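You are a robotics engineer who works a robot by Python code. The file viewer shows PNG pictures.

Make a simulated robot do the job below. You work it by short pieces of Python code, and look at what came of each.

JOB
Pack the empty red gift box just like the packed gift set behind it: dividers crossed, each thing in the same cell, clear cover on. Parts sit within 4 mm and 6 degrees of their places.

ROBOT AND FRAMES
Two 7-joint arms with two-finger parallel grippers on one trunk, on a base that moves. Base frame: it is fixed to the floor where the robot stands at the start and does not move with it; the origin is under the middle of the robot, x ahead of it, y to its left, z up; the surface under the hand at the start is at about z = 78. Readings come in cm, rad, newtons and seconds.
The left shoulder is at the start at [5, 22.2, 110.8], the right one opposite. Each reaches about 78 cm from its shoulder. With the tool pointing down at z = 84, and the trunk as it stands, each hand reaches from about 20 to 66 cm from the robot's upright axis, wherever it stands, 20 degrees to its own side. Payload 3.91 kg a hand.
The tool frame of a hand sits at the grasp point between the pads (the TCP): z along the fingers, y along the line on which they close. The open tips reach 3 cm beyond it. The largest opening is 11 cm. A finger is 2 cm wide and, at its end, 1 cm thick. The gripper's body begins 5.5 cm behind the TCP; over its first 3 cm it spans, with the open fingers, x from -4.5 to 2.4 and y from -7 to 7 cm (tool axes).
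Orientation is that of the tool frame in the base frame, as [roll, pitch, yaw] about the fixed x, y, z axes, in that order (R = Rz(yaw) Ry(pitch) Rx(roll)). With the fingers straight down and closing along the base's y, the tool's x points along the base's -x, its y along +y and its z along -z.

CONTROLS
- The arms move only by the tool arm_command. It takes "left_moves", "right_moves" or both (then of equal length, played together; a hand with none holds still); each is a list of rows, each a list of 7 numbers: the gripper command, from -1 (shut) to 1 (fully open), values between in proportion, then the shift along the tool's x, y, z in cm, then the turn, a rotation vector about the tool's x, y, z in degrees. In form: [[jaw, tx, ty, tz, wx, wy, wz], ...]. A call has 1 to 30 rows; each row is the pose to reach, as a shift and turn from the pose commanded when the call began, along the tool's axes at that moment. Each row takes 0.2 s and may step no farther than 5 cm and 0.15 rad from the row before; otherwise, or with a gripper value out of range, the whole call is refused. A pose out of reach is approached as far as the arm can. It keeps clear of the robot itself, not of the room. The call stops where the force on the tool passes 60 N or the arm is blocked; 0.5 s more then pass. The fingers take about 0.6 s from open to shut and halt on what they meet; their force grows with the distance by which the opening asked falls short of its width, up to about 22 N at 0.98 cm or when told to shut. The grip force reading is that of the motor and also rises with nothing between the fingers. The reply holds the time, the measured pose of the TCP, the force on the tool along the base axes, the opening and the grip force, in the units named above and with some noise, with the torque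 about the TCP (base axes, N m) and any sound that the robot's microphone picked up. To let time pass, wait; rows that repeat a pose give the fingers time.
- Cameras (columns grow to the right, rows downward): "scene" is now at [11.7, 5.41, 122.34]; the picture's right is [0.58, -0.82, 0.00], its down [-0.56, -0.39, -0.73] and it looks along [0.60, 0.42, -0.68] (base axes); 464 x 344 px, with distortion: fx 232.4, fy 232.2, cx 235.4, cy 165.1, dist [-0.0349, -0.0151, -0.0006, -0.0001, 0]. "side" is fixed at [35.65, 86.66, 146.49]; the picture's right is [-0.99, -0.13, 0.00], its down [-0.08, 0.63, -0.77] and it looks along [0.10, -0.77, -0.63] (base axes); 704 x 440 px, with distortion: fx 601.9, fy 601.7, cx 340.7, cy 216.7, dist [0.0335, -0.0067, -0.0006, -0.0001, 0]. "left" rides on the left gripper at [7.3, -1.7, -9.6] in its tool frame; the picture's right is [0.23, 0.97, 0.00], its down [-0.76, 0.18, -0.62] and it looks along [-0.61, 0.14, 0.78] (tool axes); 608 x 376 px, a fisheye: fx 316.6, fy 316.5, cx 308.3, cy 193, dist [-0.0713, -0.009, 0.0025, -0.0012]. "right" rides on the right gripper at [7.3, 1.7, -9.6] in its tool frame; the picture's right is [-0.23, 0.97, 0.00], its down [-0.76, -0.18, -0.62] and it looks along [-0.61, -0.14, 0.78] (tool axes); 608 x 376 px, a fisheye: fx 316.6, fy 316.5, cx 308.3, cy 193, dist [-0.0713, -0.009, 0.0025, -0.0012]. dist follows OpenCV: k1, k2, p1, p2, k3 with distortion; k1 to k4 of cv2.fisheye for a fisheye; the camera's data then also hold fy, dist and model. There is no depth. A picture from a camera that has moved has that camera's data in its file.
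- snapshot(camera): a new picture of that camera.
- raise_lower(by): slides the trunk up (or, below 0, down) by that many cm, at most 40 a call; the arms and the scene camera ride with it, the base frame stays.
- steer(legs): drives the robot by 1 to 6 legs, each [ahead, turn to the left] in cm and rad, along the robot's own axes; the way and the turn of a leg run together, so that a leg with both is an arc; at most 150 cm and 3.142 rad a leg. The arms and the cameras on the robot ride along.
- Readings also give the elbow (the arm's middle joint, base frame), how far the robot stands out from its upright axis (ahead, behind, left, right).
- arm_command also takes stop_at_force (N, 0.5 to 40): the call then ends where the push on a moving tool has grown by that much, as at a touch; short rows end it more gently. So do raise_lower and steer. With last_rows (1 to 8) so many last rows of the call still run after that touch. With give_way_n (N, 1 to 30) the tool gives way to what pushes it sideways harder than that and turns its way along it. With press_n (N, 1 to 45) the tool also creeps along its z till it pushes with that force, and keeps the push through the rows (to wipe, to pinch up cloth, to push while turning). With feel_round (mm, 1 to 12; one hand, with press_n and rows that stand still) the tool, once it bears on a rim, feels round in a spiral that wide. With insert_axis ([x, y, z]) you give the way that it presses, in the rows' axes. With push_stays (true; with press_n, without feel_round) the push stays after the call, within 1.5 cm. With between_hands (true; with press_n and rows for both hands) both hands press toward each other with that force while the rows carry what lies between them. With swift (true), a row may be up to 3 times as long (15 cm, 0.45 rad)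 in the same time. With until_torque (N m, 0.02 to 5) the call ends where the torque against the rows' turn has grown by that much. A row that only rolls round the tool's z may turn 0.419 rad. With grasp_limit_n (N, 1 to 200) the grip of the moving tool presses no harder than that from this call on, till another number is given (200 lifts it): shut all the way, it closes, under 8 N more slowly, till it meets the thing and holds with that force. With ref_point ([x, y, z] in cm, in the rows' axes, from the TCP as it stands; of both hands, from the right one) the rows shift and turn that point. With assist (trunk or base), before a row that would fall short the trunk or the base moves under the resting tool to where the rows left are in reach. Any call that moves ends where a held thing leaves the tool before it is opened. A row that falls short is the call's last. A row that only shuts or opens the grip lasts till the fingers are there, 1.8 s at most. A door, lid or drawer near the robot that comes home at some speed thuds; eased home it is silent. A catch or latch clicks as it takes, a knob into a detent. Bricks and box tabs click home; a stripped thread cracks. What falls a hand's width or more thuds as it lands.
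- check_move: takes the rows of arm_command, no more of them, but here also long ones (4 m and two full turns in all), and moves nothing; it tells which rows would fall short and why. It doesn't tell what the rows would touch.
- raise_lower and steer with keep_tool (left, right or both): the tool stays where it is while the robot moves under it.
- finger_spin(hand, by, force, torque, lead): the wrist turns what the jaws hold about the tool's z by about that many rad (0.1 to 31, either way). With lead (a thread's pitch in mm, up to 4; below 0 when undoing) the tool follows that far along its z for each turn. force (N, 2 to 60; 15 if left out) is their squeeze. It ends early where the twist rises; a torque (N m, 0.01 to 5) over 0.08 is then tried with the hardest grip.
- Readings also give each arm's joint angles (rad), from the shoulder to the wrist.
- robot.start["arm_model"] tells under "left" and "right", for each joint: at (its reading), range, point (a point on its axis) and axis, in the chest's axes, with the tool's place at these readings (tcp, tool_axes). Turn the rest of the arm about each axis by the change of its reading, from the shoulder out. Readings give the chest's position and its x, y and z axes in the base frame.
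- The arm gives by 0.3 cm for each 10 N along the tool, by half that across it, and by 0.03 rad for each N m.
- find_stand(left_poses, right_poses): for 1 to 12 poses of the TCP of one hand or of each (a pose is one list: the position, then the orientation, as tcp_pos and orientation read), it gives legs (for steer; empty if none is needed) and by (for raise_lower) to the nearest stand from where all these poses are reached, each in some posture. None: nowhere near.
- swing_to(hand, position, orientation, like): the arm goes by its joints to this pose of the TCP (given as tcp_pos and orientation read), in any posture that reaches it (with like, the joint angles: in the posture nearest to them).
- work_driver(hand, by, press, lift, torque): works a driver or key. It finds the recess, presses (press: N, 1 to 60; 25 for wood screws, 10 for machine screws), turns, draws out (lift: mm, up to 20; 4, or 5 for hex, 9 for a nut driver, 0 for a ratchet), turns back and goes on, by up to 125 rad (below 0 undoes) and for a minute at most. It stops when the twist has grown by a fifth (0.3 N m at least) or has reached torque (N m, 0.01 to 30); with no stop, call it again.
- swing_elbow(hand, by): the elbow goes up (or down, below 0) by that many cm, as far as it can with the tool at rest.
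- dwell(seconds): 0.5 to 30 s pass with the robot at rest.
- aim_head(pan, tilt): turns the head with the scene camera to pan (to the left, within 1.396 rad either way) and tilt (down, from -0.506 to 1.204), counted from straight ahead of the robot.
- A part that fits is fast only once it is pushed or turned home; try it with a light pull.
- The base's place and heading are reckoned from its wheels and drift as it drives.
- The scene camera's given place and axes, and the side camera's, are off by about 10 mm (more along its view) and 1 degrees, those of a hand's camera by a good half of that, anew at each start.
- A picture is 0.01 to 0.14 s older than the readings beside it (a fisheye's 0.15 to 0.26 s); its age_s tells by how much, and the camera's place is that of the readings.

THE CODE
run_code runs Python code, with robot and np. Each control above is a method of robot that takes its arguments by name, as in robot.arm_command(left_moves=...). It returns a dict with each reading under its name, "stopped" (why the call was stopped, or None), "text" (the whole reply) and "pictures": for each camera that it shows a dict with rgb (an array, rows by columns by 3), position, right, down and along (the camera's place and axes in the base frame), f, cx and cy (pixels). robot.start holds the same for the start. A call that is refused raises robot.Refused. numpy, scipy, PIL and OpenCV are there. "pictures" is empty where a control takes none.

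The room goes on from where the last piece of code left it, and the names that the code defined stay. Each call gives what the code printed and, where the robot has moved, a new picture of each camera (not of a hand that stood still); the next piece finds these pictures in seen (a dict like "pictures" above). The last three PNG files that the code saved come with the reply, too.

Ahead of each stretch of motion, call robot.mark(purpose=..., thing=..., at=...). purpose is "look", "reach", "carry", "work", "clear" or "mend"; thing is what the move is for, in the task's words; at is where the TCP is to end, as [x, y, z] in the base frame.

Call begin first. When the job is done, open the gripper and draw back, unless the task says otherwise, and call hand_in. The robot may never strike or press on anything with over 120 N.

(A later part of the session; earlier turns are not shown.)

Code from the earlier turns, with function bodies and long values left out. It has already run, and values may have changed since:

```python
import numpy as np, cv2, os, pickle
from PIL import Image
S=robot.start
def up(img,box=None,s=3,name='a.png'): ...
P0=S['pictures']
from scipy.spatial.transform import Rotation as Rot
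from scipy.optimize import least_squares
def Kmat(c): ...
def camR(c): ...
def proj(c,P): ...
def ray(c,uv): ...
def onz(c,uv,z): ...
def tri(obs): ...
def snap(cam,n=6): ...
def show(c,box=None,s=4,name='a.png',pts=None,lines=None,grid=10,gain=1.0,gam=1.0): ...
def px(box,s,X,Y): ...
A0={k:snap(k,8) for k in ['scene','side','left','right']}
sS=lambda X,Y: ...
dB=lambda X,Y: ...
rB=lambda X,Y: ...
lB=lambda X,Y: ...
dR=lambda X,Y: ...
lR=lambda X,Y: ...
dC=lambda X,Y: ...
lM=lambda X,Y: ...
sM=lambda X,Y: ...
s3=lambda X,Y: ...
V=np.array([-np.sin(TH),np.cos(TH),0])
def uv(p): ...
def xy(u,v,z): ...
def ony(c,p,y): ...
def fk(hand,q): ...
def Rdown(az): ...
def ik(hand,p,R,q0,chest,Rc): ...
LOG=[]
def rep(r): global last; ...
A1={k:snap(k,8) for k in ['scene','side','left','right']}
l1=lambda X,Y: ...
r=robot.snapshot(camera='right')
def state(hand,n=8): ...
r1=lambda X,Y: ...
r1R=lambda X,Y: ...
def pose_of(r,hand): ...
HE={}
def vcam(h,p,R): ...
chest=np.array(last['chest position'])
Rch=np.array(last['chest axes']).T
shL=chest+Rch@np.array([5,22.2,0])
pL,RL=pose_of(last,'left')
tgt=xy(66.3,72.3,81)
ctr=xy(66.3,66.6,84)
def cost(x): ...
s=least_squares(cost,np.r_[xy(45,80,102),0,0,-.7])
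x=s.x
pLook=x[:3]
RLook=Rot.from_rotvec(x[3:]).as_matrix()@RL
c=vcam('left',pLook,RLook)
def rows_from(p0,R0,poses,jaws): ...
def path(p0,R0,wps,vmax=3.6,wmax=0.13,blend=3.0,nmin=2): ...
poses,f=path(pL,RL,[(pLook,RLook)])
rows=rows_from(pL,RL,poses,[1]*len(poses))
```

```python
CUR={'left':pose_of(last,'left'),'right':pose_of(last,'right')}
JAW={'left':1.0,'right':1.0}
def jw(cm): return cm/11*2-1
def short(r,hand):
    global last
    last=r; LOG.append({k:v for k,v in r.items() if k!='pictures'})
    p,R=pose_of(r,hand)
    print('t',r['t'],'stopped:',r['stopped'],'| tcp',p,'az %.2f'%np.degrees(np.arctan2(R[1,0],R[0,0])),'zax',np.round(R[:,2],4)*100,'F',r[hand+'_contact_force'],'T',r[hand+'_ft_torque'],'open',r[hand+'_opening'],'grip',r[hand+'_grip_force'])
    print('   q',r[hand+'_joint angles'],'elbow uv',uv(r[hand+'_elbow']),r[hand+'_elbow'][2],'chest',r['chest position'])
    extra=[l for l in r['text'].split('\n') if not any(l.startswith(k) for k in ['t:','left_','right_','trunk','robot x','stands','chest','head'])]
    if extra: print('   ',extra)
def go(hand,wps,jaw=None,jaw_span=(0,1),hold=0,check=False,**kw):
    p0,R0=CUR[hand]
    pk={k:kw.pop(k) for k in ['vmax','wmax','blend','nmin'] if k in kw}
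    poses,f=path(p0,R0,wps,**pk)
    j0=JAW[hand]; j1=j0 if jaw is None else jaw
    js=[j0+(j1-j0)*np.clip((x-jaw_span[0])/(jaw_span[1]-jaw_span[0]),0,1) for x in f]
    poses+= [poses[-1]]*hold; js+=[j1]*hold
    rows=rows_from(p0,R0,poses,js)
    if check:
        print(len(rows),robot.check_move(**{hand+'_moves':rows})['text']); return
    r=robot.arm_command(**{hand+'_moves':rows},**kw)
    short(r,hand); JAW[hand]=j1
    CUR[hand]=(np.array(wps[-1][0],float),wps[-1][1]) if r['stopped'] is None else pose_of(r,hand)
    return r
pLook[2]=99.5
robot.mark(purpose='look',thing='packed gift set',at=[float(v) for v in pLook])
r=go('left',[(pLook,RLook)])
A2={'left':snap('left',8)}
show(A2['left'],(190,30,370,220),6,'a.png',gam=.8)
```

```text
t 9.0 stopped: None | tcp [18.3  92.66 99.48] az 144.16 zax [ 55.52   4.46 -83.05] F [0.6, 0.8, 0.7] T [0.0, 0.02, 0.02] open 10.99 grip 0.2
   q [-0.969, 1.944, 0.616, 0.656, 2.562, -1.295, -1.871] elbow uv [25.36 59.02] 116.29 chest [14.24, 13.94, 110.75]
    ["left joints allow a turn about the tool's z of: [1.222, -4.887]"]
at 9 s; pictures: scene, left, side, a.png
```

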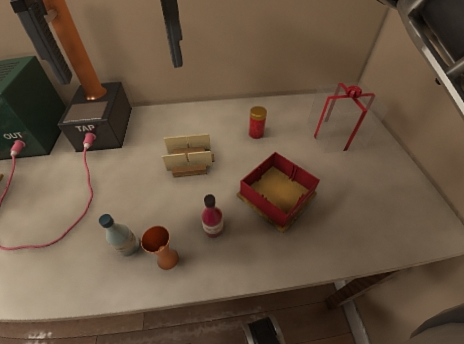

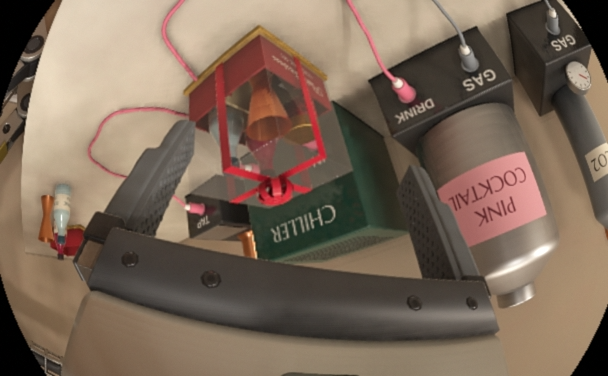

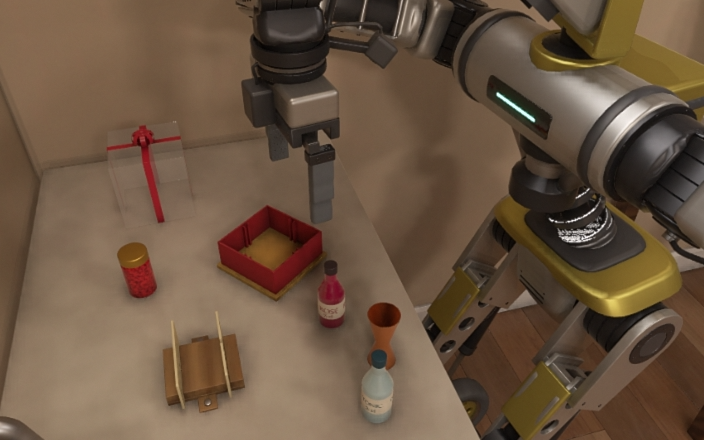

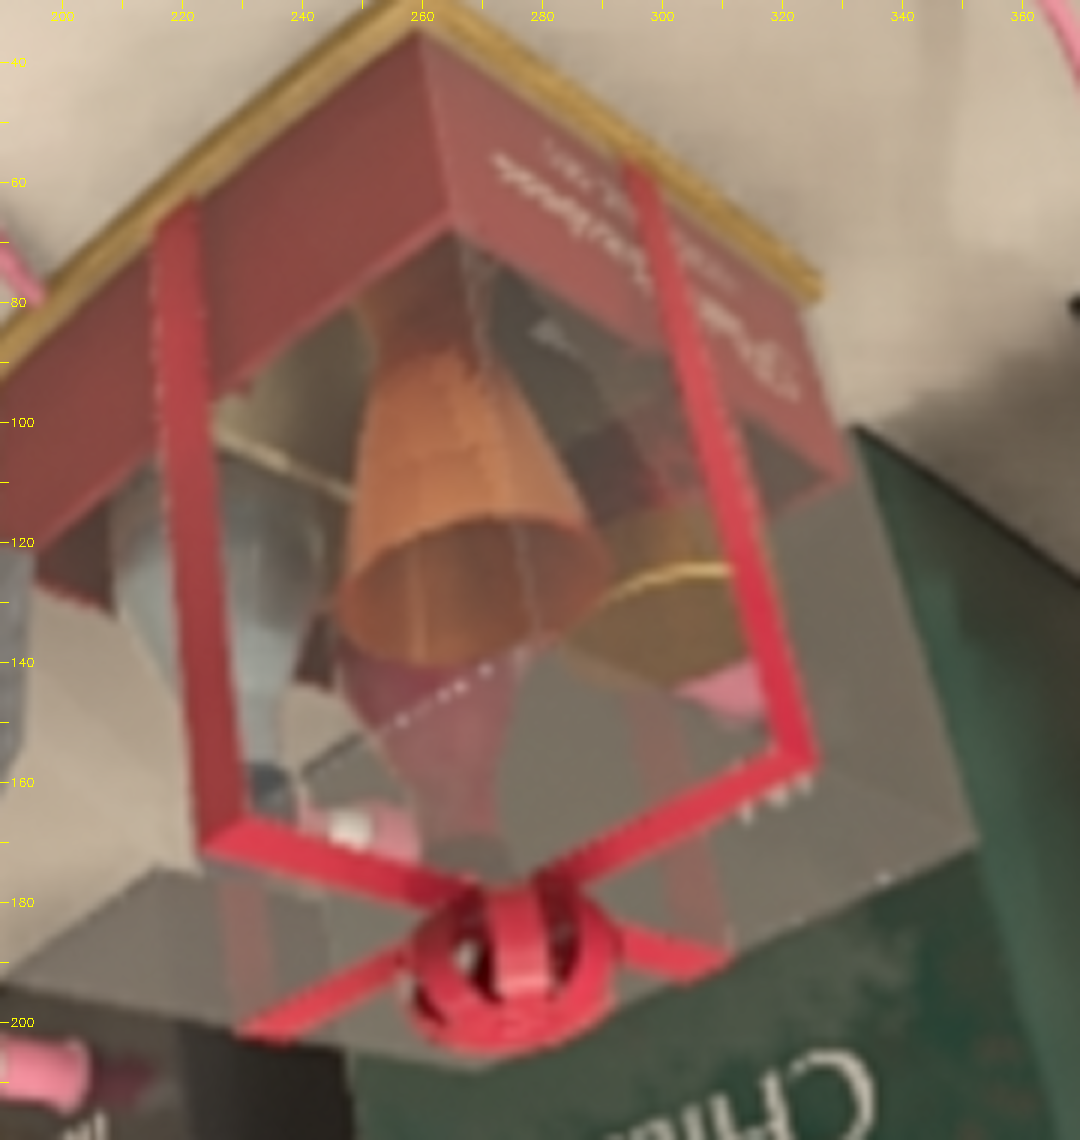

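```python
VIEWS={}  # name -> dict(cam, hand, pose)
def avgpose(rs,hand):
    ps=[pose_of(r,hand) for r in rs]
    return np.mean([p for p,R in ps],0),Rot.from_matrix([R for p,R in ps]).mean().as_matrix()
VIEWS['r1']=dict(c=A1['right'],hand='right',pose=avgpose(LOG[:3],'right'),open=10.99)
VIEWS['l1']=dict(c=A1['left'],hand='left',pose=avgpose(LOG[:2],'left'),open=10.99)
VIEWS['l2']=dict(c=A2['left'],hand='left',pose=avgpose(LOG[2:3],'left'),open=10.99)
VIEWS['s1']=dict(c=A1['scene'],hand='scene')
VIEWS['d1']=dict(c=A1['side'],hand='side')
CUR['right']=VIEWS['r1']['pose']
hov=np.array([57.98,39.24,92.5])
robot.mark(purpose='reach',thing='divider with the slot up',at=[57.98,39.24,84.6])
r=go('right',[(hov+[0,0,5],Rdown(120)),(hov,Rdown(114.5))],jaw=jw(4.0),blend=6)
def grab(name,hand='right',n=8):
    c=snap(hand,n)
    VIEWS[name]=dict(c=c,hand=hand)
    if hand in('left','right'):
        VIEWS[name]['pose']=pose_of(last,hand); VIEWS[name]['open']=last[hand+'_opening']
        p,R=VIEWS[name]['pose']; print(name,'cam in tool',R.T@(c['position']-p))
    return c
c=grab('r2'); grab('s2','scene'); grab('d2','side')
show(c,(150,0,470,300),4,'a.png',gam=.7,grid=10)
```

```text
t 13.0 stopped: None | tcp [58.08 39.32 92.46] az 114.65 zax [  -0.2    -0.42 -100.  ] F [0.6, -0.3, 0.2] T [-0.02, 0.02, 0.0] open 4.02 grip 0.0
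   q [1.745, 0.202, -1.822, 1.265, -1.339, 1.424, -0.394] elbow uv [ 57.06 -12.75] 115.47 chest [14.2, 14.1, 110.53]
    ["right joints allow a turn about the tool's z of: [3.491, -2.618]"]
r2 cam in tool [ 7.28  1.8  -9.57]
at 13 s; pictures: scene, right, side, a.png
```

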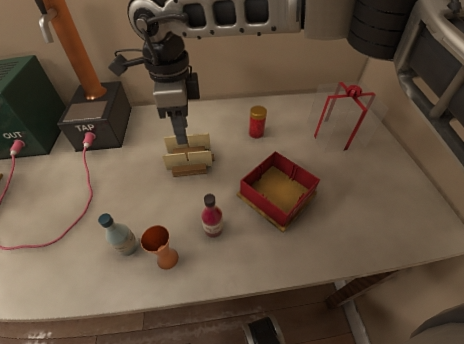

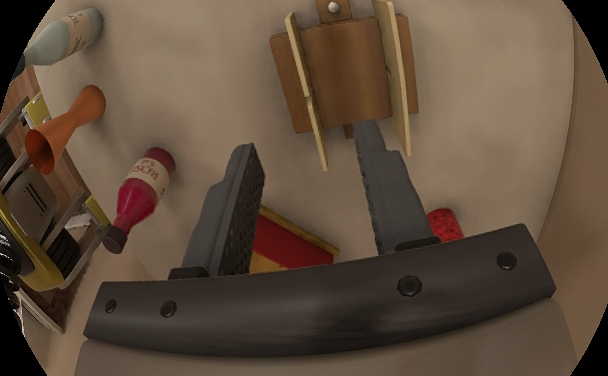

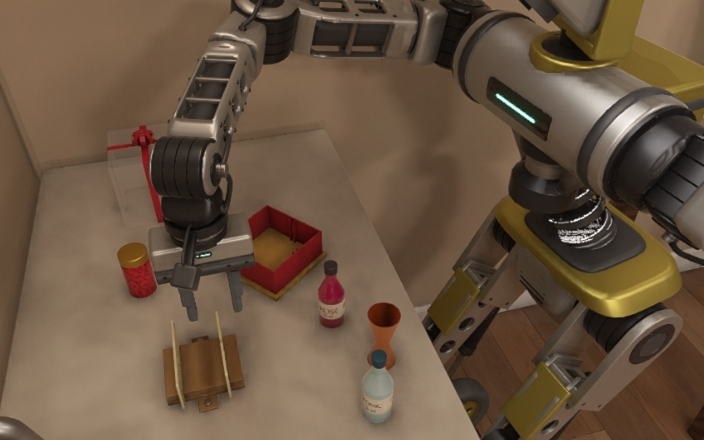

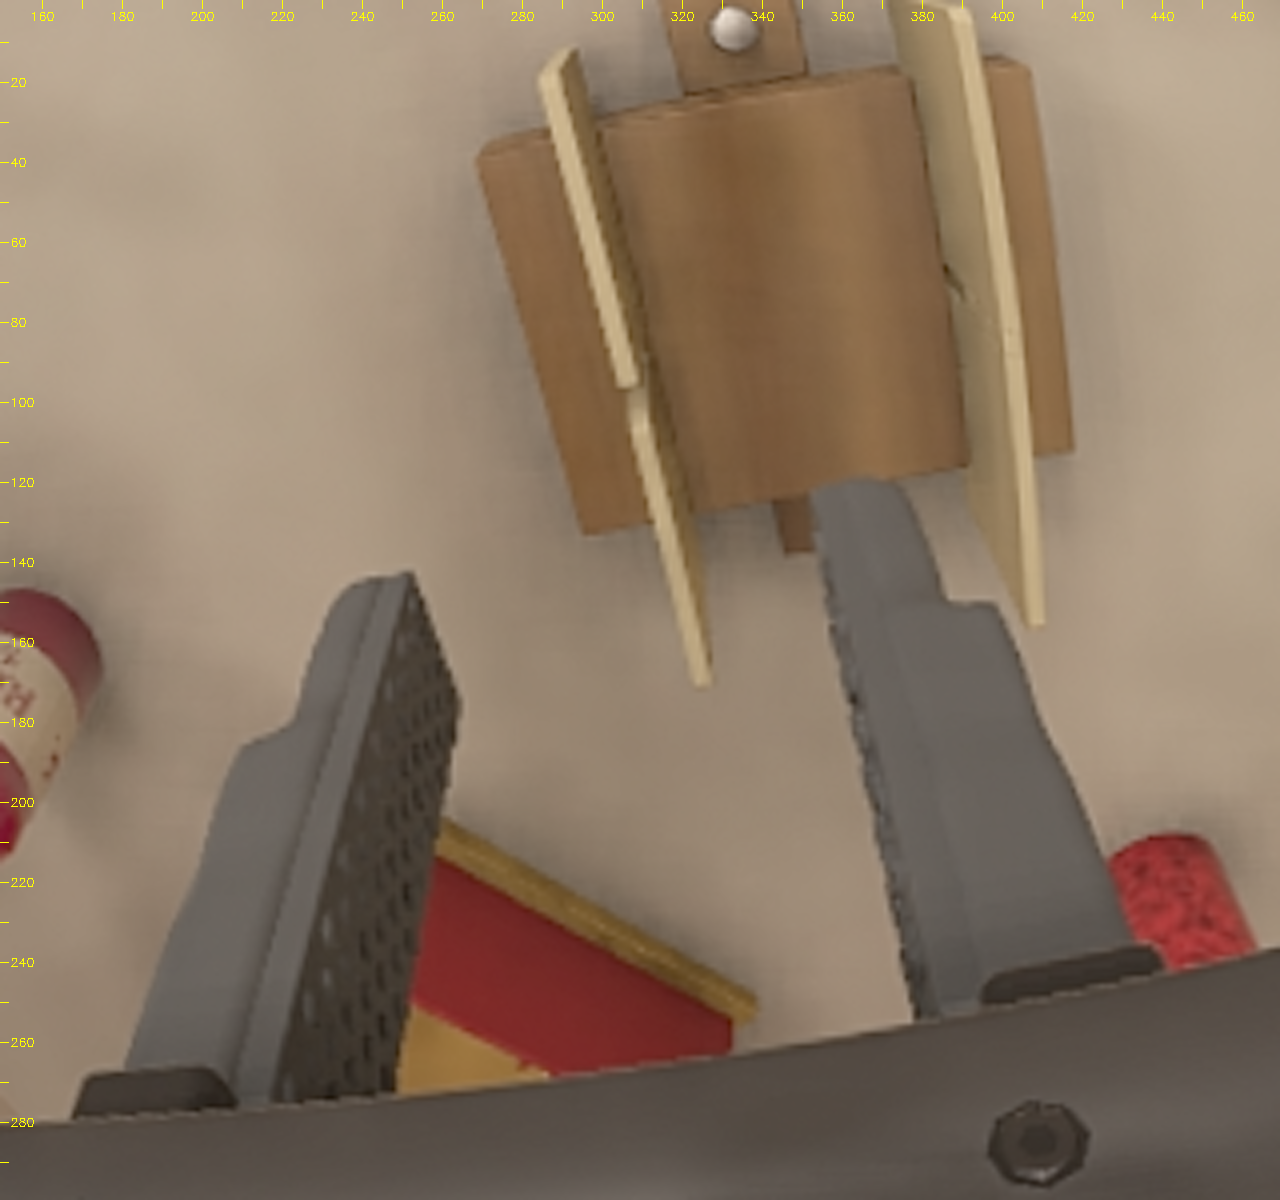

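```python
def tipsW(v):
    p,R=v['pose']; o=v['open']/2
    return np.array([p+R@np.array([sx,sy*o,3]) for sx in(1,-1) for sy in (1,-1)])
def montage(items,name):
    ims=[]
    for kw in items:
        show(name='_t.png',**kw); ims.append(np.array(Image.open('_t.png')))
    os.remove('_t.png')
    H=max(i.shape[0] for i in ims)
    Image.fromarray(np.hstack([np.pad(i,((0,H-i.shape[0]),(0,0),(0,0))) for i in ims])).save(name)
v=VIEWS['r1']
montage([dict(c=v['c'],box=(160,145,220,205),s=10,pts=tipsW(v),gam=.6),dict(c=v['c'],box=(410,100,470,160),s=10,pts=tipsW(v),gam=.6)],'a.png')
v=VIEWS['r2']
montage([dict(c=v['c'],box=(220,130,280,190),s=10,pts=tipsW(v),gam=.6),dict(c=v['c'],box=(335,110,395,170),s=10,pts=tipsW(v),gam=.6)],'b.png')
show(v['c'],(260,0,430,180),7,'c.png',gam=.7)
```

```text
at 13 s; pictures: a.png, b.png, c.png
```

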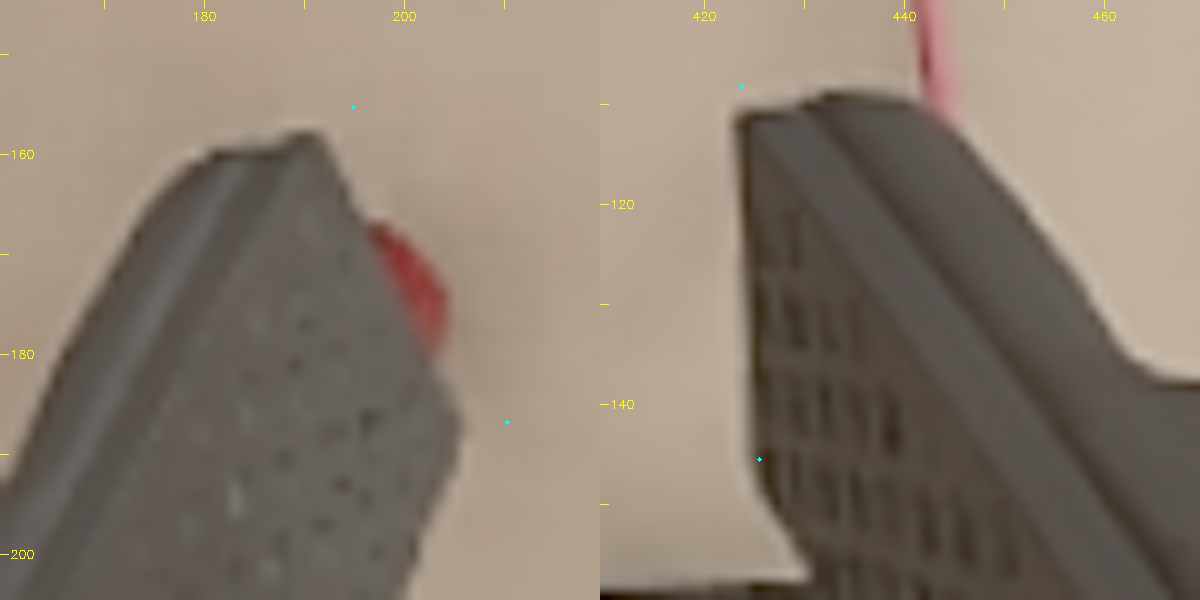

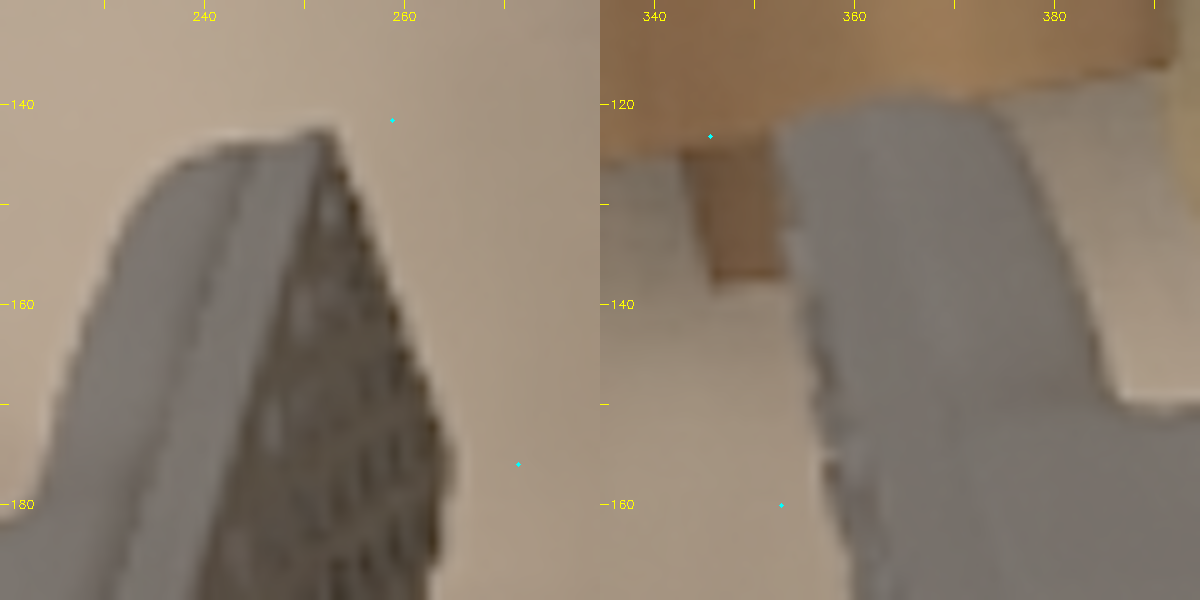

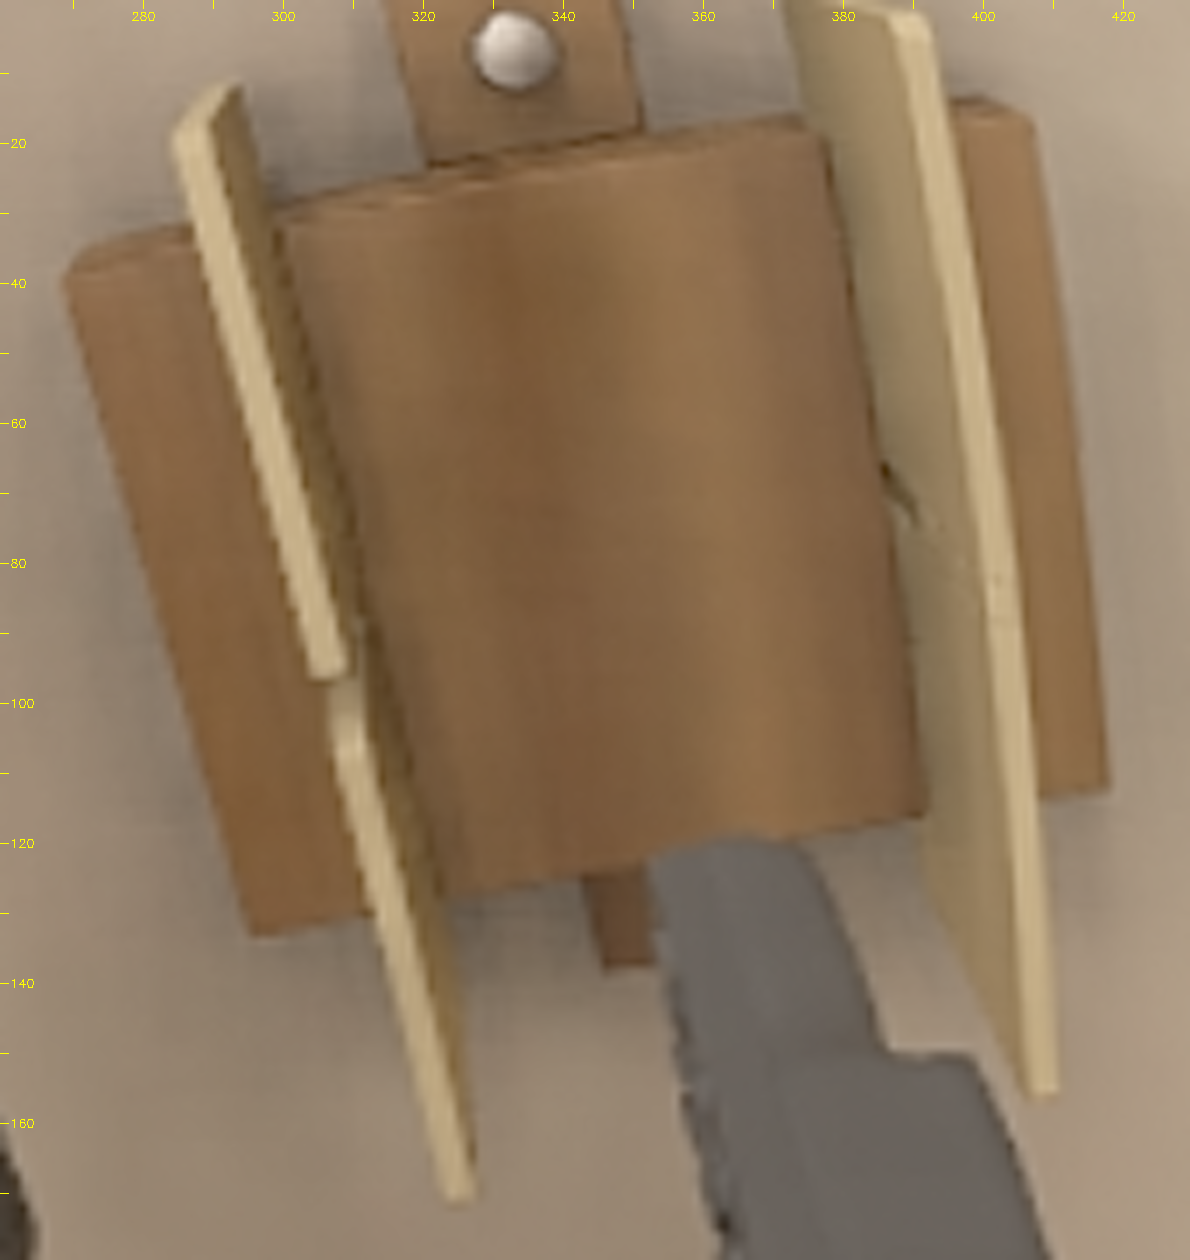

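```python
r2c=lambda X,Y:px((260,0,430,180),7,X,Y)
r2a=lambda X,Y:px((150,0,470,300),4,X,Y)
s1c=lambda X,Y:px((150,95,330,245),7,X,Y)
s1d=lambda X,Y:px((90,185,240,280),8,X,Y)
l1c=lambda X,Y:px((0,0,140,165),7,X,Y)
VIEWS['s0']=dict(c=A0['scene'],hand='scene')
VIEWS['r0']=dict(c=A0['right'],hand='right',pose=pose_of(S,'right'),open=10.99,pre=True)
VIEWS['l0']=dict(c=A0['left'],hand='left',pose=pose_of(S,'left'),open=10.99,pre=True)
PT=[] # (view, point name, uv, sigma)
def add(v,sig=0.5,**kw):
    for k,p in kw.items(): PT.append((v,k,np.array(p,float),sig))
add('s0',bt0=sS(783,712),bt1=sS(1089,587),bt2=sS(847,375),bt3=sS(563,475),pb0=sS(748,850),d1R=sS(437,283),d1L=sS(145,250),d2R=sS(463,198),d2L=sS(184,167),rose=sS(333,449),jar=sS(817,130))
add('d1',bt0=dB(936,290),bt1=dB(498,77),bt2=dB(100,376),bt3=dB(550,617),pb3=dB(572,854),d1R=dR(531,89),d1L=dR(610,605),d2R=dR(177,163),d2L=dR(219,690),rose=dB(1005,557),screw=dR(463,817),
    k0=dR(682,268),k1=dR(748,635),k2=dR(131,785),k3=dR(102,396))
add('r0',bt0=rB(432,275),bt1=rB(177,829),bt3=rB(953,490),pb0=rB(333,134))
add('l0',bt0=lB(136,494),bt1=lB(49,738),pb0=lB(210,399),d1R=lR(122,495),d1L=lR(726,401),d2R=lR(232,740),d2L=lR(810,661),rose=lB(437,518),screw=lR(772,352),k0=lR(210,262),k1=lR(648,188),tonic=lB(1103,288),jig=lB(742,203))
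add('r1',bt0=r1(410,188),bt1=r1(104,678),bt2=r1(517,1039),bt3=r1(877,577),pb0=r1(545,98),pb3=r1(1018,490),d1R=r1R(146,439),d1L=r1R(955,377),d2R=r1R(213,805),d2L=r1R(972,752),k0=r1R(270,186),k1=r1R(826,143))
add('s1',bt1=s1c(1190,594),bt2=s1c(879,397),bt3=s1c(634,600),bt0=s1c(953,860),pb0=s1c(933,966),d1R=s1c(430,396),d1L=s1c(82,431),d2R=s1c(415,275),d2L=s1c(95,301),jar=s1c(760,116),rose=s1d(957,114),tonic=s1d(120,272),jig=s1d(523,430))
add('r2',d1L=r2c(190,135),d1R=r2c(458,1201),d2L=r2c(912,22),d2R=r2c(1042,1097),k0=r2c(248,938),k1=r2c(62,278),k2=r2c(1034,118),k3=r2c(1111,791),screw=r2c(516,50),pb2=r2a(760,998),sig=0.6)
add('l1',d1R=l1c(195,772),d1L=l1c(425,843),d2R=l1c(208,953),d2L=l1c(432,1040),screw=l1c(520,840),sig=0.7)
PT=[p for p in PT if not(p[0]=='r2' and p[1]=='pb2')]
add('r2',pt2=r2a(760,1016),sig=1.0)
FING=[('r1',1,-1,(191.8,157.4)),('r1',-1,-1,(205.9,186.6)),('r1',1,1,(422.9,110.4)),('r1',-1,1,(424.7,147.8)),('r2',1,-1,(252.7,142.1)),('r2',-1,-1,(265.2,174.8)),('r2',1,1,(352.0,121.8))]
Rnom={}
for h,sg in(('left',-1),('right',1)):
    Rnom[h]=Rot.from_matrix([VIEWS[k]['pose'][1].T@camR(VIEWS[k]['c']) for k in VIEWS if VIEWS[k]['hand']==h]).mean().as_matrix()
tnom={'left':np.array([7.3,-1.7,-9.6]),'right':np.array([7.3,1.7,-9.6])}
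class Par:
    def __init__(s): s.v={}; s.pr={}
    def add(s,k,val,sig=None,mean=None):
        s.v[k]=np.atleast_1d(np.array(val,float))
        if sig is not None: s.pr[k]=(s.v[k].copy() if mean is None else np.atleast_1d(np.array(mean,float)),np.array(sig,float))
    def solve(s,fun,keys=None,loss='soft_l1',fs=1.5,verbose=True):
        keys=list(s.v) if keys is None else keys
        x0=np.concatenate([s.v[k] for k in keys]); idx=np.cumsum([0]+[len(s.v[k]) for k in keys])
        def un(x):
            d=dict(s.v); d.update({k:x[idx[i]:idx[i+1]] for i,k in enumerate(keys)}); return d
        def f(x):
            d=un(x); return np.concatenate([fun(d)]+[(d[k]-s.pr[k][0])/s.pr[k][1] for k in keys if k in s.pr])
        r=least_squares(f,x0,loss=loss,f_scale=fs,x_scale='jac',max_nfev=60)
        s.v=un(r.x); C=np.linalg.pinv(r.jac.T@r.jac); sd=np.sqrt(np.diag(C)); s.sd={k:sd[idx[i]:idx[i+1]] for i,k in enumerate(keys)}
        if verbose:
            print('rms',np.sqrt(np.mean(r.fun**2)).round(2),len(r.fun))
            for k in keys:
                if verbose is True or any(k.startswith(a) for a in verbose): print(' ',k,s.v[k],'+-',s.sd[k])
def Rv(d): return Rot.from_rotvec(np.radians(d)).as_matrix()
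def Rz(a): return Rv([0,0,a])
def vpose(d,k):
    v=VIEWS[k]; p,R=v['pose']
    if v.get('pre'): o=d['odo']; Q=Rz(o[2]); p=Q@p+[o[0],o[1],0]; R=Q@R
    e=d.get('e_'+k)
    if e is not None: p=p+e[:3]; R=Rv(e[3:])@R
    return p,R
def cam(d,k):
    v=VIEWS[k]; c=dict(v['c']); h=v['hand']
    if h in('left','right'):
        p,R=vpose(d,k); e=d['he_'+h]; pos=p+R@(tnom[h]+e[:3]); Rc=R@Rv(e[3:])@Rnom[h]
    else:
        kk='d1' if h=='side' else k
        e=d['c_'+kk]; b=VIEWS[kk]['c']; pos=b['position']+e[:3]; Rc=Rv(e[3:])@camR(b)
    c['position']=pos; c['right'],c['down'],c['along']=Rc.T; return c
SQ=np.array([[-1,1],[-1,-1],[1,-1],[1,1]])  # box x: front->back (az 62), box y: left
def boxpt(b,x,y,z): return np.array([b[0],b[1],0])+Rz(b[2])@np.array([x,y,0])+[0,0,z]
def points(d):
    Q={}; b=d['box']; w,h,pw,ph=d['bdim']; z0=d['z0'][0]
    for i,(sx,sy) in enumerate(SQ):
        Q['bt%d'%i]=boxpt(b,sx*w/2,sy*w/2,z0+h); Q['pb%d'%i]=boxpt(b,sx*pw/2,sy*pw/2,z0); Q['pt%d'%i]=boxpt(b,sx*pw/2,sy*pw/2,z0+ph)
    L,zt=d['ddim']
    for n in('d1','d2'):
        Q[n+'L']=boxpt(d[n],L/2,0,z0+zt); Q[n+'R']=boxpt(d[n],-L/2,0,z0+zt)
    a,bb,hh=d['kdim']
    for i,(sx,sy) in enumerate([(-1,1),(1,1),(1,-1),(-1,-1)]): Q['k%d'%i]=boxpt(d['rack'],sx*a/2,sy*bb/2,z0+hh)
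    for n in('rose','jar','tonic','jig','screw'): Q[n]=d[n]
    return Q
PR=Par()
for h in('left','right'): PR.add('he_'+h,np.zeros(6),[.4]*3+[.5]*3)
for k in('s0','s1','d1'): PR.add('c_'+k,np.zeros(6),[2]*3+[2]*3)
for k in('r0','l0','r1','r2','l1'): PR.add('e_'+k,np.zeros(6),[.04]*3+[.08]*3)
PR.add('odo',[0,0,0],[2,2,2]); PR.add('z0',78,.3)
PR.add('box',[57,17.7,62]); PR.add('bdim',[11.5,5.6,12.7,.5],[1,1,1,.2]); PR.add('ddim',[10.8,6.2],[1,1])
PR.add('d1',[58,39.2,114.5]); PR.add('d2',[63.4,41.7,114.5]); PR.add('rack',[60.7,40.4,114.5]); PR.add('kdim',[8,10,2],[2,2,1])
for n,p in dict(rose=[45.7,28.5,89.4],jar=[75,26,86],tonic=[37.8,43,89.2],jig=[37.9,35,87.4],screw=[59,45,79]).items(): PR.add(n,p,3)
PR.add('fing',[1,3,0,0],[.05,.08,.3,.5])  # half width, tip z, gap offsets
def res_pts(d,show=False):
    Q=points(d); C={k:cam(d,k) for k in set(p[0] for p in PT)}; out=[]
    for v,n,p,sg in PT:
        e=proj(C[v],Q[n])[0]-p; out.append(e/sg)
        if show and np.linalg.norm(e)>1: print(v,n,e)
    for v,sx,sy,p in FING:
        P,R=vpose(d,v); g=VIEWS[v]['open']+d['fing'][2 if v=='r1' else 3]
        e=proj(C[v],P+R@np.array([sx*d['fing'][0],sy*g/2,d['fing'][1]]))[0]-p; out.append(e/.6)
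        if show: print('fing',v,sx,sy,e)
    return np.concatenate(out)
PR.solve(res_pts); _=res_pts(PR.v,True)
```

```text
rms 0.57 272
  he_left [ 0.72  0.22 -0.6  -0.24 -0.09  0.16] +- [0.29 0.27 0.25 0.22 0.29 0.28]
  he_right [-0.11  0.08  0.17  0.17 -0.04 -0.32] +- [0.11 0.04 0.15 0.13 0.2  0.17]
  c_s0 [ 0.37  0.72  0.85 -1.04  0.66  1.13] +- [0.4  0.5  0.56 0.39 0.47 0.36]
  c_s1 [ 0.67  0.16  0.57 -0.79  0.79  0.4 ] +- [0.32 0.43 0.38 0.4  0.44 0.32]
  c_d1 [-1.36  0.65  0.52  0.22 -0.14  1.31] +- [0.49 0.36 0.59 0.3  0.3  0.24]
  e_r0 [-0.   -0.   -0.   -0.01  0.   -0.01] +- [0.04 0.04 0.04 0.08 0.08 0.08]
  e_l0 [ 0.    0.    0.01 -0.01 -0.02  0.02] +- [0.04 0.04 0.04 0.08 0.08 0.08]
  e_r1 [-0.   -0.   -0.02  0.03  0.02 -0.04] +- [0.04 0.04 0.04 0.08 0.08 0.08]
  e_r2 [ 0.01  0.01  0.01  0.   -0.    0.03] +- [0.04 0.04 0.04 0.08 0.08 0.08]
  e_l1 [-0.   -0.   -0.    0.    0.02 -0.02] +- [0.04 0.04 0.04 0.08 0.08 0.08]
  odo [-0.06 -0.4   1.34] +- [0.19 0.35 0.3 ]
  z0 [78.04] +- [0.19]
  box [56.96 17.75 62.78] +- [0.09 0.13 0.25]
  bdim [11.74  5.42 12.9   0.68] +- [0.06 0.09 0.09 0.17]
  ddim [10.98  5.54] +- [0.07 0.13]
  d1 [ 58.13  39.35 114.57] +- [0.05 0.07 0.29]
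  d2 [ 63.61  41.85 114.68] +- [0.07 0.08 0.29]
  rack [ 60.87  40.58 114.55] +- [0.06 0.07 0.25]
  kdim [ 7.97 10.    1.75] +- [0.06 0.08 0.14]
  rose [45.26 28.51 89.19] +- [0.12 0.14 0.2 ]
  jar [75.7  26.87 85.56] +- [1.04 0.28 0.73]
  tonic [36.94 42.78 89.24] +- [0.16 0.15 0.35]
  jig [37.12 34.61 87.18] +- [0.15 0.15 0.32]
  screw [58.68 45.3  78.37] +- [0.07 0.09 0.22]
  fing [0.96 3.02 0.14 0.53] +- [0.02 0.08 0.13 0.06]
l0 k1 [-1.49  0.06]
s1 bt0 [ 0.87 -1.14]
fing r1 1 -1 [-0.38 -0.21]
fing r1 -1 -1 [0.28 0.71]
fing r1 1 1 [-0.05  0.25]
fing r1 -1 1 [-0.23 -1.29]
fing r2 1 -1 [ 0.21 -0.11]
fing r2 -1 -1 [0.02 0.43]
fing r2 1 1 [0.11 0.  ]
at 13 s; pictures: none, as the robot has not moved
```

```python
r=robot.snapshot(camera='right'); c=r['pictures']['right']; print(c['age_s'],c['position'],VIEWS['r2']['c']['position'],seen['right']['age_s'])
a=VIEWS['r2']['c']['fl']
for img in (c['rgb'].astype(float),seen['right']['rgb'].astype(float),a):
    print(img[160,254:266,0].round(), img[200,360:374,0].round())
montage([dict(c=cam(PR.v,'d2'),box=(170,260,260,330),s=8,gam=.6,pts=tipsW(VIEWS['r2']))],'a.png')
# which divider of the packed set is on top
show(A1['left'],(285,160,355,225),14,'b.png',gain=1.5,gam=1.0)
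show(A0['left'],(525,105,575,165),14,'c.png',gain=1.5,gam=1.0)
```

```text
0.177 [ 56.7   46.73 102.  ] [ 56.7   46.73 102.  ] 0.177
[ 42.  41.  36.  36.  43.  63. 110. 133. 130. 129. 128. 128.] [120. 121. 121. 121. 122. 122. 123.  79.  57.  52.  68.  64.  66.  71.]
[ 40.  37.  32.  32.  40.  58. 101. 125. 123. 122. 120. 120.] [115. 115. 115. 114. 115. 116. 116.  74.  53.  49.  64.  60.  63.  67.]
[ 44.  42.  37.  37.  45.  64. 111. 134. 134. 132. 131. 129.] [124. 125. 124. 124. 125. 126. 126.  83.  59.  53.  69.  66.  68.  74.]
at 13 s; pictures: a.png, b.png, c.png
```

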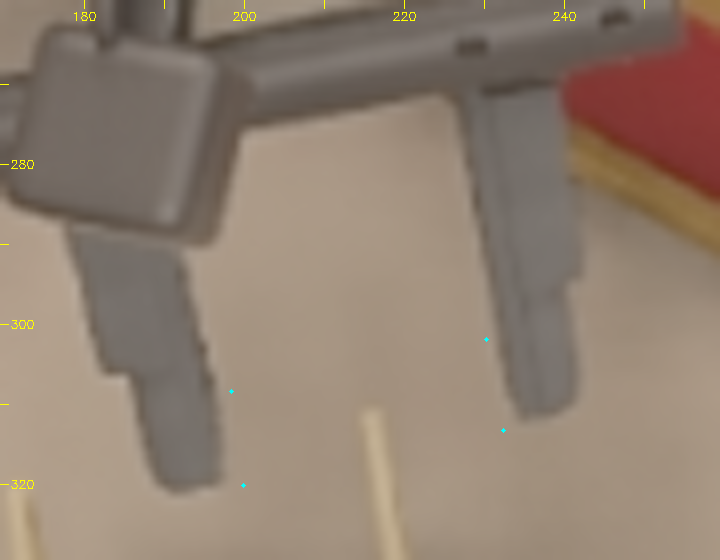

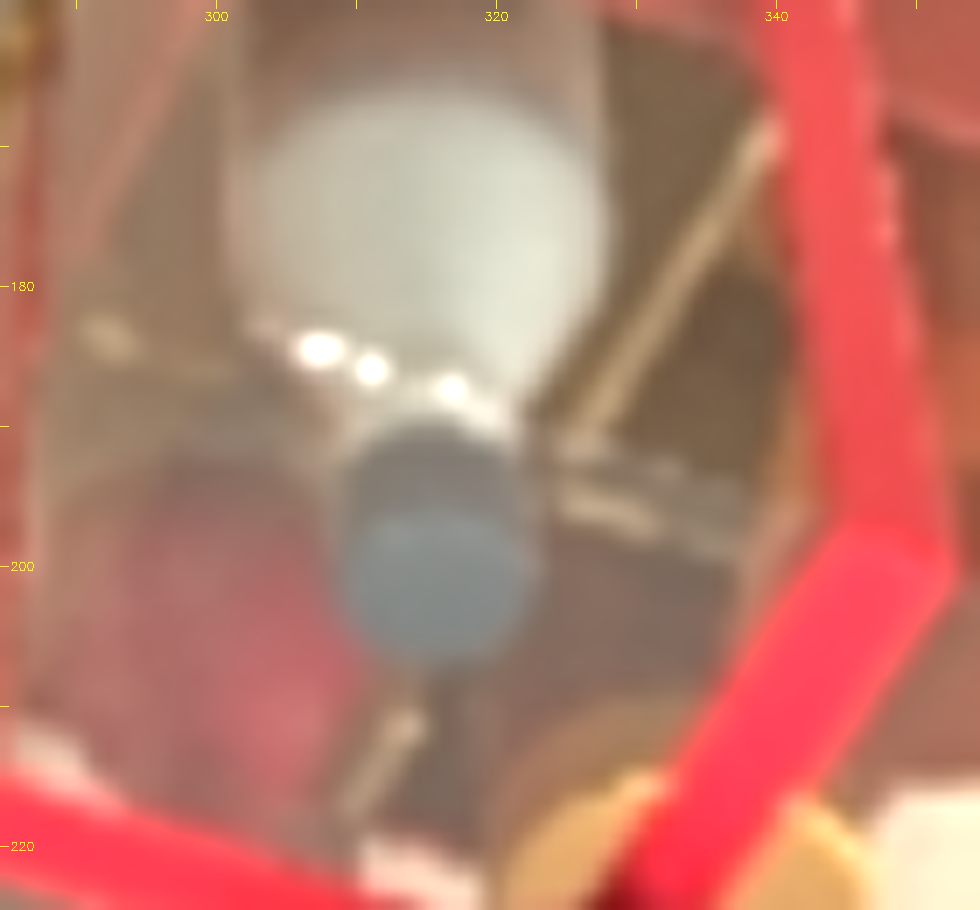

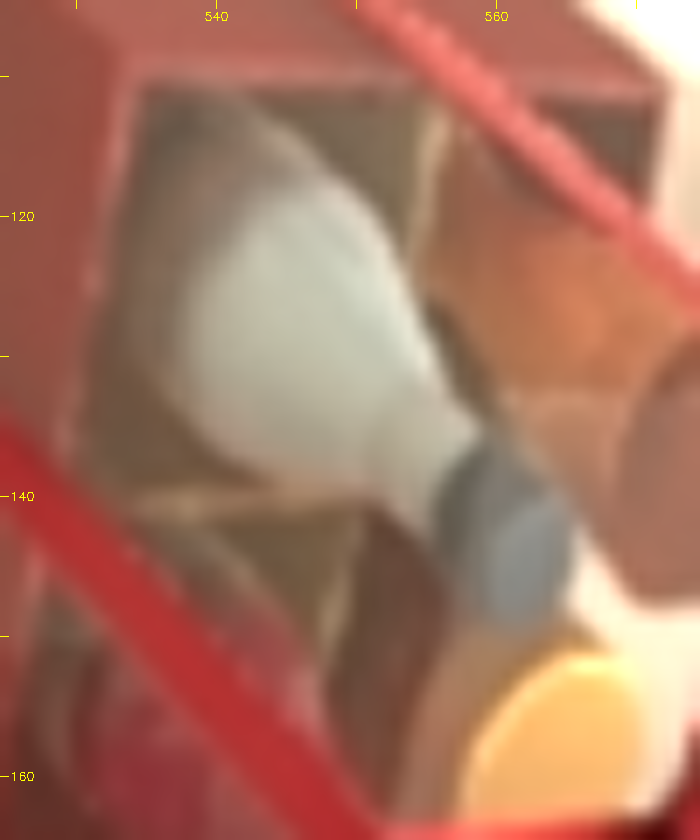

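```python
def sync(hand='right'): CUR[hand]=pose_of(last,hand)
def jaws(hand,j,n=1,**kw):
    r=robot.arm_command(**{hand+'_moves':[[j,0,0,0,0,0,0]]*n},**kw); JAW[hand]=j; short(r,hand); return r
sync()
g1=np.array([58.13,39.35,84.0])
robot.mark(purpose='reach',thing='divider with the slot up',at=[float(v) for v in g1])
r=go('right',[(g1,Rdown(114.57))],jaw=jw(2.0),vmax=2.2)
c=grab('r3')
r=jaws('right',-1)
c=grab('r4'); grab('d4','side'); grab('s4','scene')
Q=points(PR.v)
montage([dict(c=cam(PR.v,k),box=(220,0,400,260),s=4,gam=.7,lines=[(Q['d1L'],Q['d1R'])]) for k in('r3','r4')],'a.png')
```

```text
t 14.7 stopped: None | tcp [58.11 39.49 84.08] az 114.42 zax [   0.47    0.32 -100.  ] F [-0.2, -0.1, -0.2] T [0.0, 0.01, 0.0] open 2.02 grip 0.0
   q [1.607, 0.173, -1.913, 1.229, -1.424, 1.267, -0.389] elbow uv [ 57.32 -11.39] 111.27 chest [14.29, 13.94, 110.86]
    ["right joints allow a turn about the tool's z of: [3.491, -2.618]"]
r3 cam in tool [ 7.16  1.75 -9.51]
t 15.3 stopped: None | tcp [58.1  39.49 84.07] az 114.53 zax [   0.47    0.32 -100.  ] F [-0.1, 0.6, 0.3] T [0.02, 0.01, -0.03] open 0.31 grip 21.8
   q [1.607, 0.173, -1.911, 1.227, -1.424, 1.267, -0.389] elbow uv [ 57.32 -11.39] 111.27 chest [14.28, 13.94, 110.86]
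    ["right joints allow a turn about the tool's z of: [3.491, -2.618]"]
r4 cam in tool [ 7.15  1.76 -9.51]
at 15 s; pictures: scene, right, side, a.png
```

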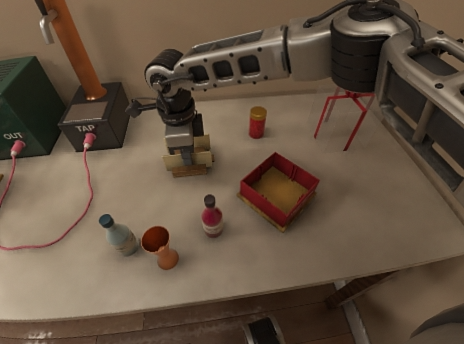

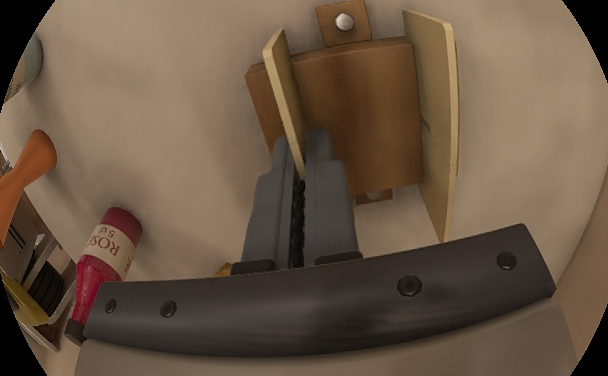

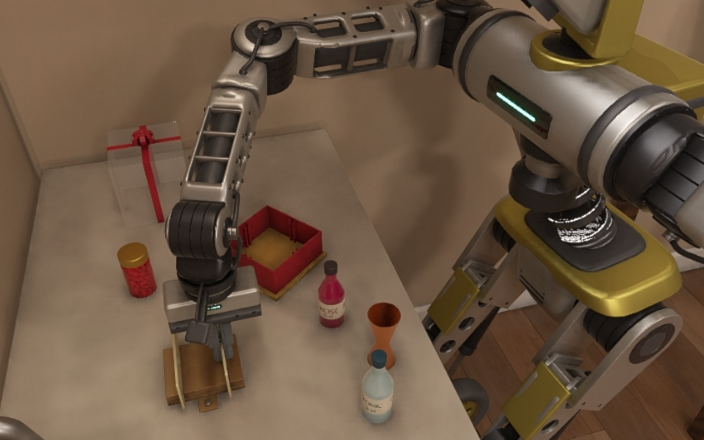

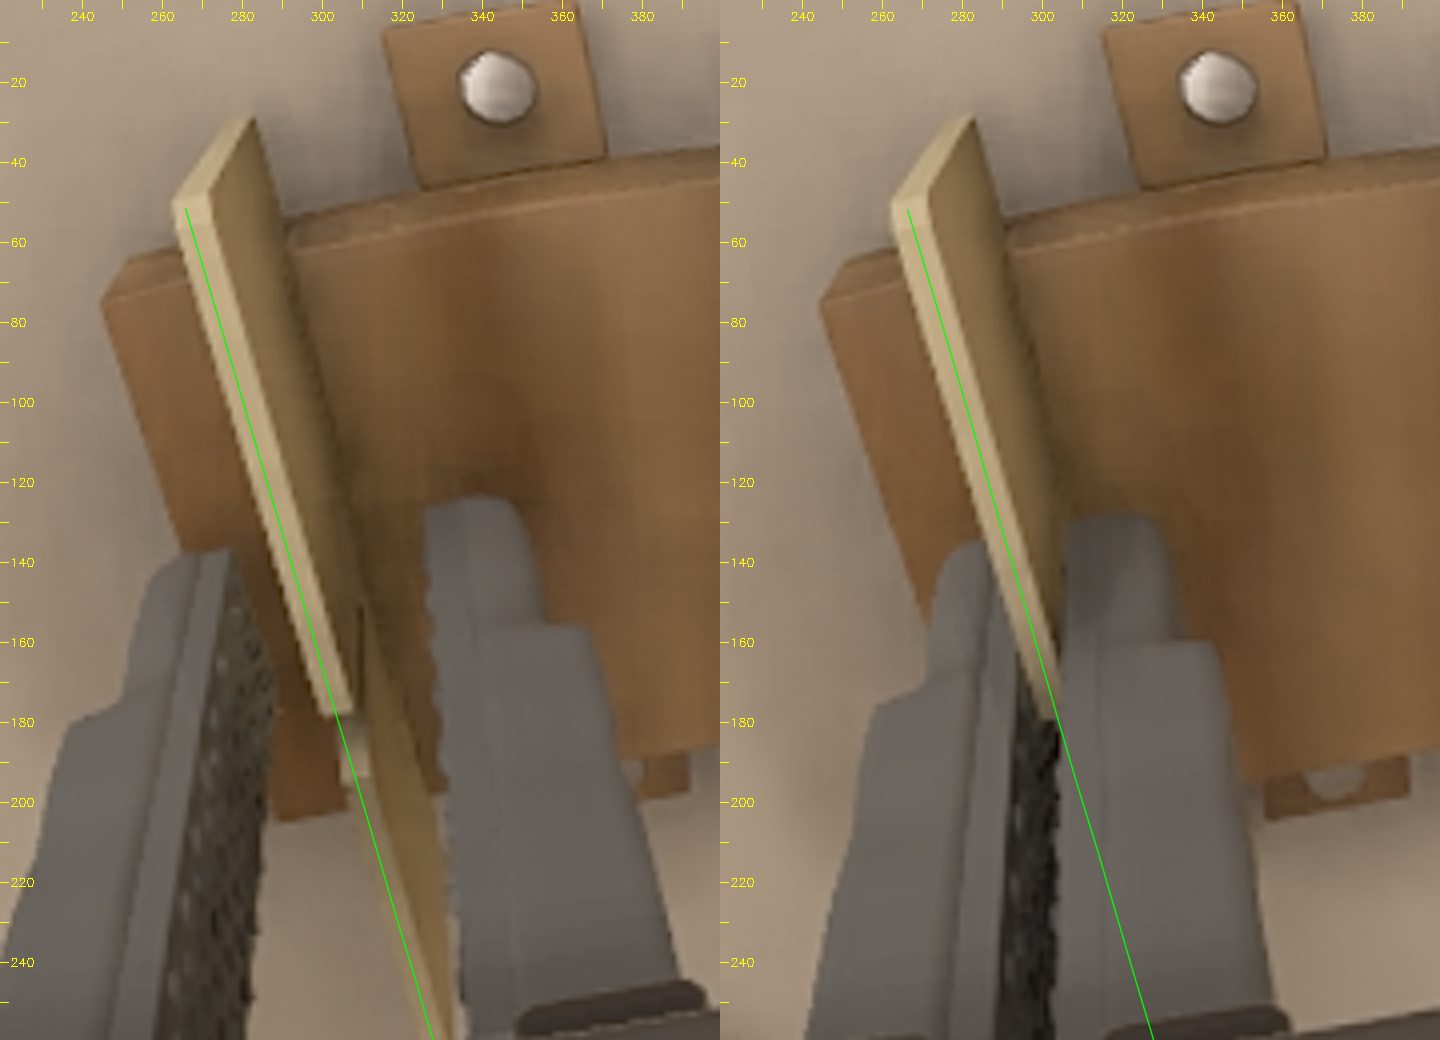

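```python
for k,v in VIEWS.items():
    if v['hand']=='right':
        p,R=v['pose']; c=v['c']
        print(k,R.T@(c['position']-p)-tnom['right'],np.degrees(Rot.from_matrix(R.T@camR(c)@Rnom['right'].T).as_rotvec()),' world',c['position']-p-R@tnom['right'])
for r in LOG:
    p,R=pose_of(r,'right'); a,b,_=fk('right',r['right_joint angles']); ch=np.array(r['chest position']); Rc=np.array(r['chest axes']).T
    print(p, p-(ch+Rc@a), np.degrees(Rot.from_matrix(R@(Rc@b).T).as_rotvec()), r['robot x, y, heading'],ch)
for k in('s1','s2','s4'): print(VIEWS[k]['c']['position'],VIEWS[k]['c']['along']*100)
```

```text
r1 [-0.12 -0.08  0.1 ] [-0.03 -0.11 -0.09]  world [ 0.14  0.   -0.1 ]
r2 [-0.02  0.1   0.03] [-0.06  0.04  0.08]  world [ 0.1   0.03 -0.03]
r0 [ 0.01 -0.02  0.09] [0.09 0.07 0.01]  world [-0.01 -0.02 -0.09]
r3 [-0.14  0.05  0.09] [-0.01  0.   -0.23]  world [ 0.1  -0.11 -0.09]
r4 [-0.15  0.06  0.09] [-0.01  0.   -0.12]  world [ 0.12 -0.11 -0.09]
[ 46.6   37.82 112.2 ] [-0.06 -0.03  0.12] [ 0.01 -0.08  0.01] [13.64, 14.02, 0.582] [ 14.22  13.92 110.75]
[ 46.61  37.82 112.22] [-0.14 -0.01  0.12] [-0.01 -0.   -0.14] [13.67, 14.05, 0.582] [ 14.23  13.94 110.75]
[ 46.62  37.83 112.22] [-0.14  0.    0.12] [-0.01 -0.01 -0.14] [13.68, 14.05, 0.582] [ 14.24  13.94 110.75]
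[58.08 39.32 92.46] [-0.03 -0.13  0.17] [-0.01  0.04  0.05] [13.67, 14.05, 0.582] [ 14.2   14.1  110.53]
[58.11 39.49 84.08] [-0.14  0.13  0.13] [ 0.13 -0.   -0.14] [13.67, 14.05, 0.582] [ 14.29  13.94 110.86]
[58.1  39.49 84.07] [-0.18  0.08  0.05] [ 0.01 -0.02  0.08] [13.67, 14.05, 0.582] [ 14.28  13.94 110.86]
[ 25.99  18.61 121.42] [ 63.48  18.39 -75.04]
[ 25.99  18.61 121.25] [ 63.49  18.39 -75.04]
[ 25.99  18.61 121.46] [ 63.49  18.39 -75.04]
at 15 s; pictures: none, as the robot has not moved
```

```python
show(VIEWS['r3']['c'],(235,0,475,260),5,'a.png',gam=.7)
show(VIEWS['r4']['c'],(250,15,320,85),14,'b.png',gam=.7)
```

```text
at 15 s; pictures: a.png, b.png
```

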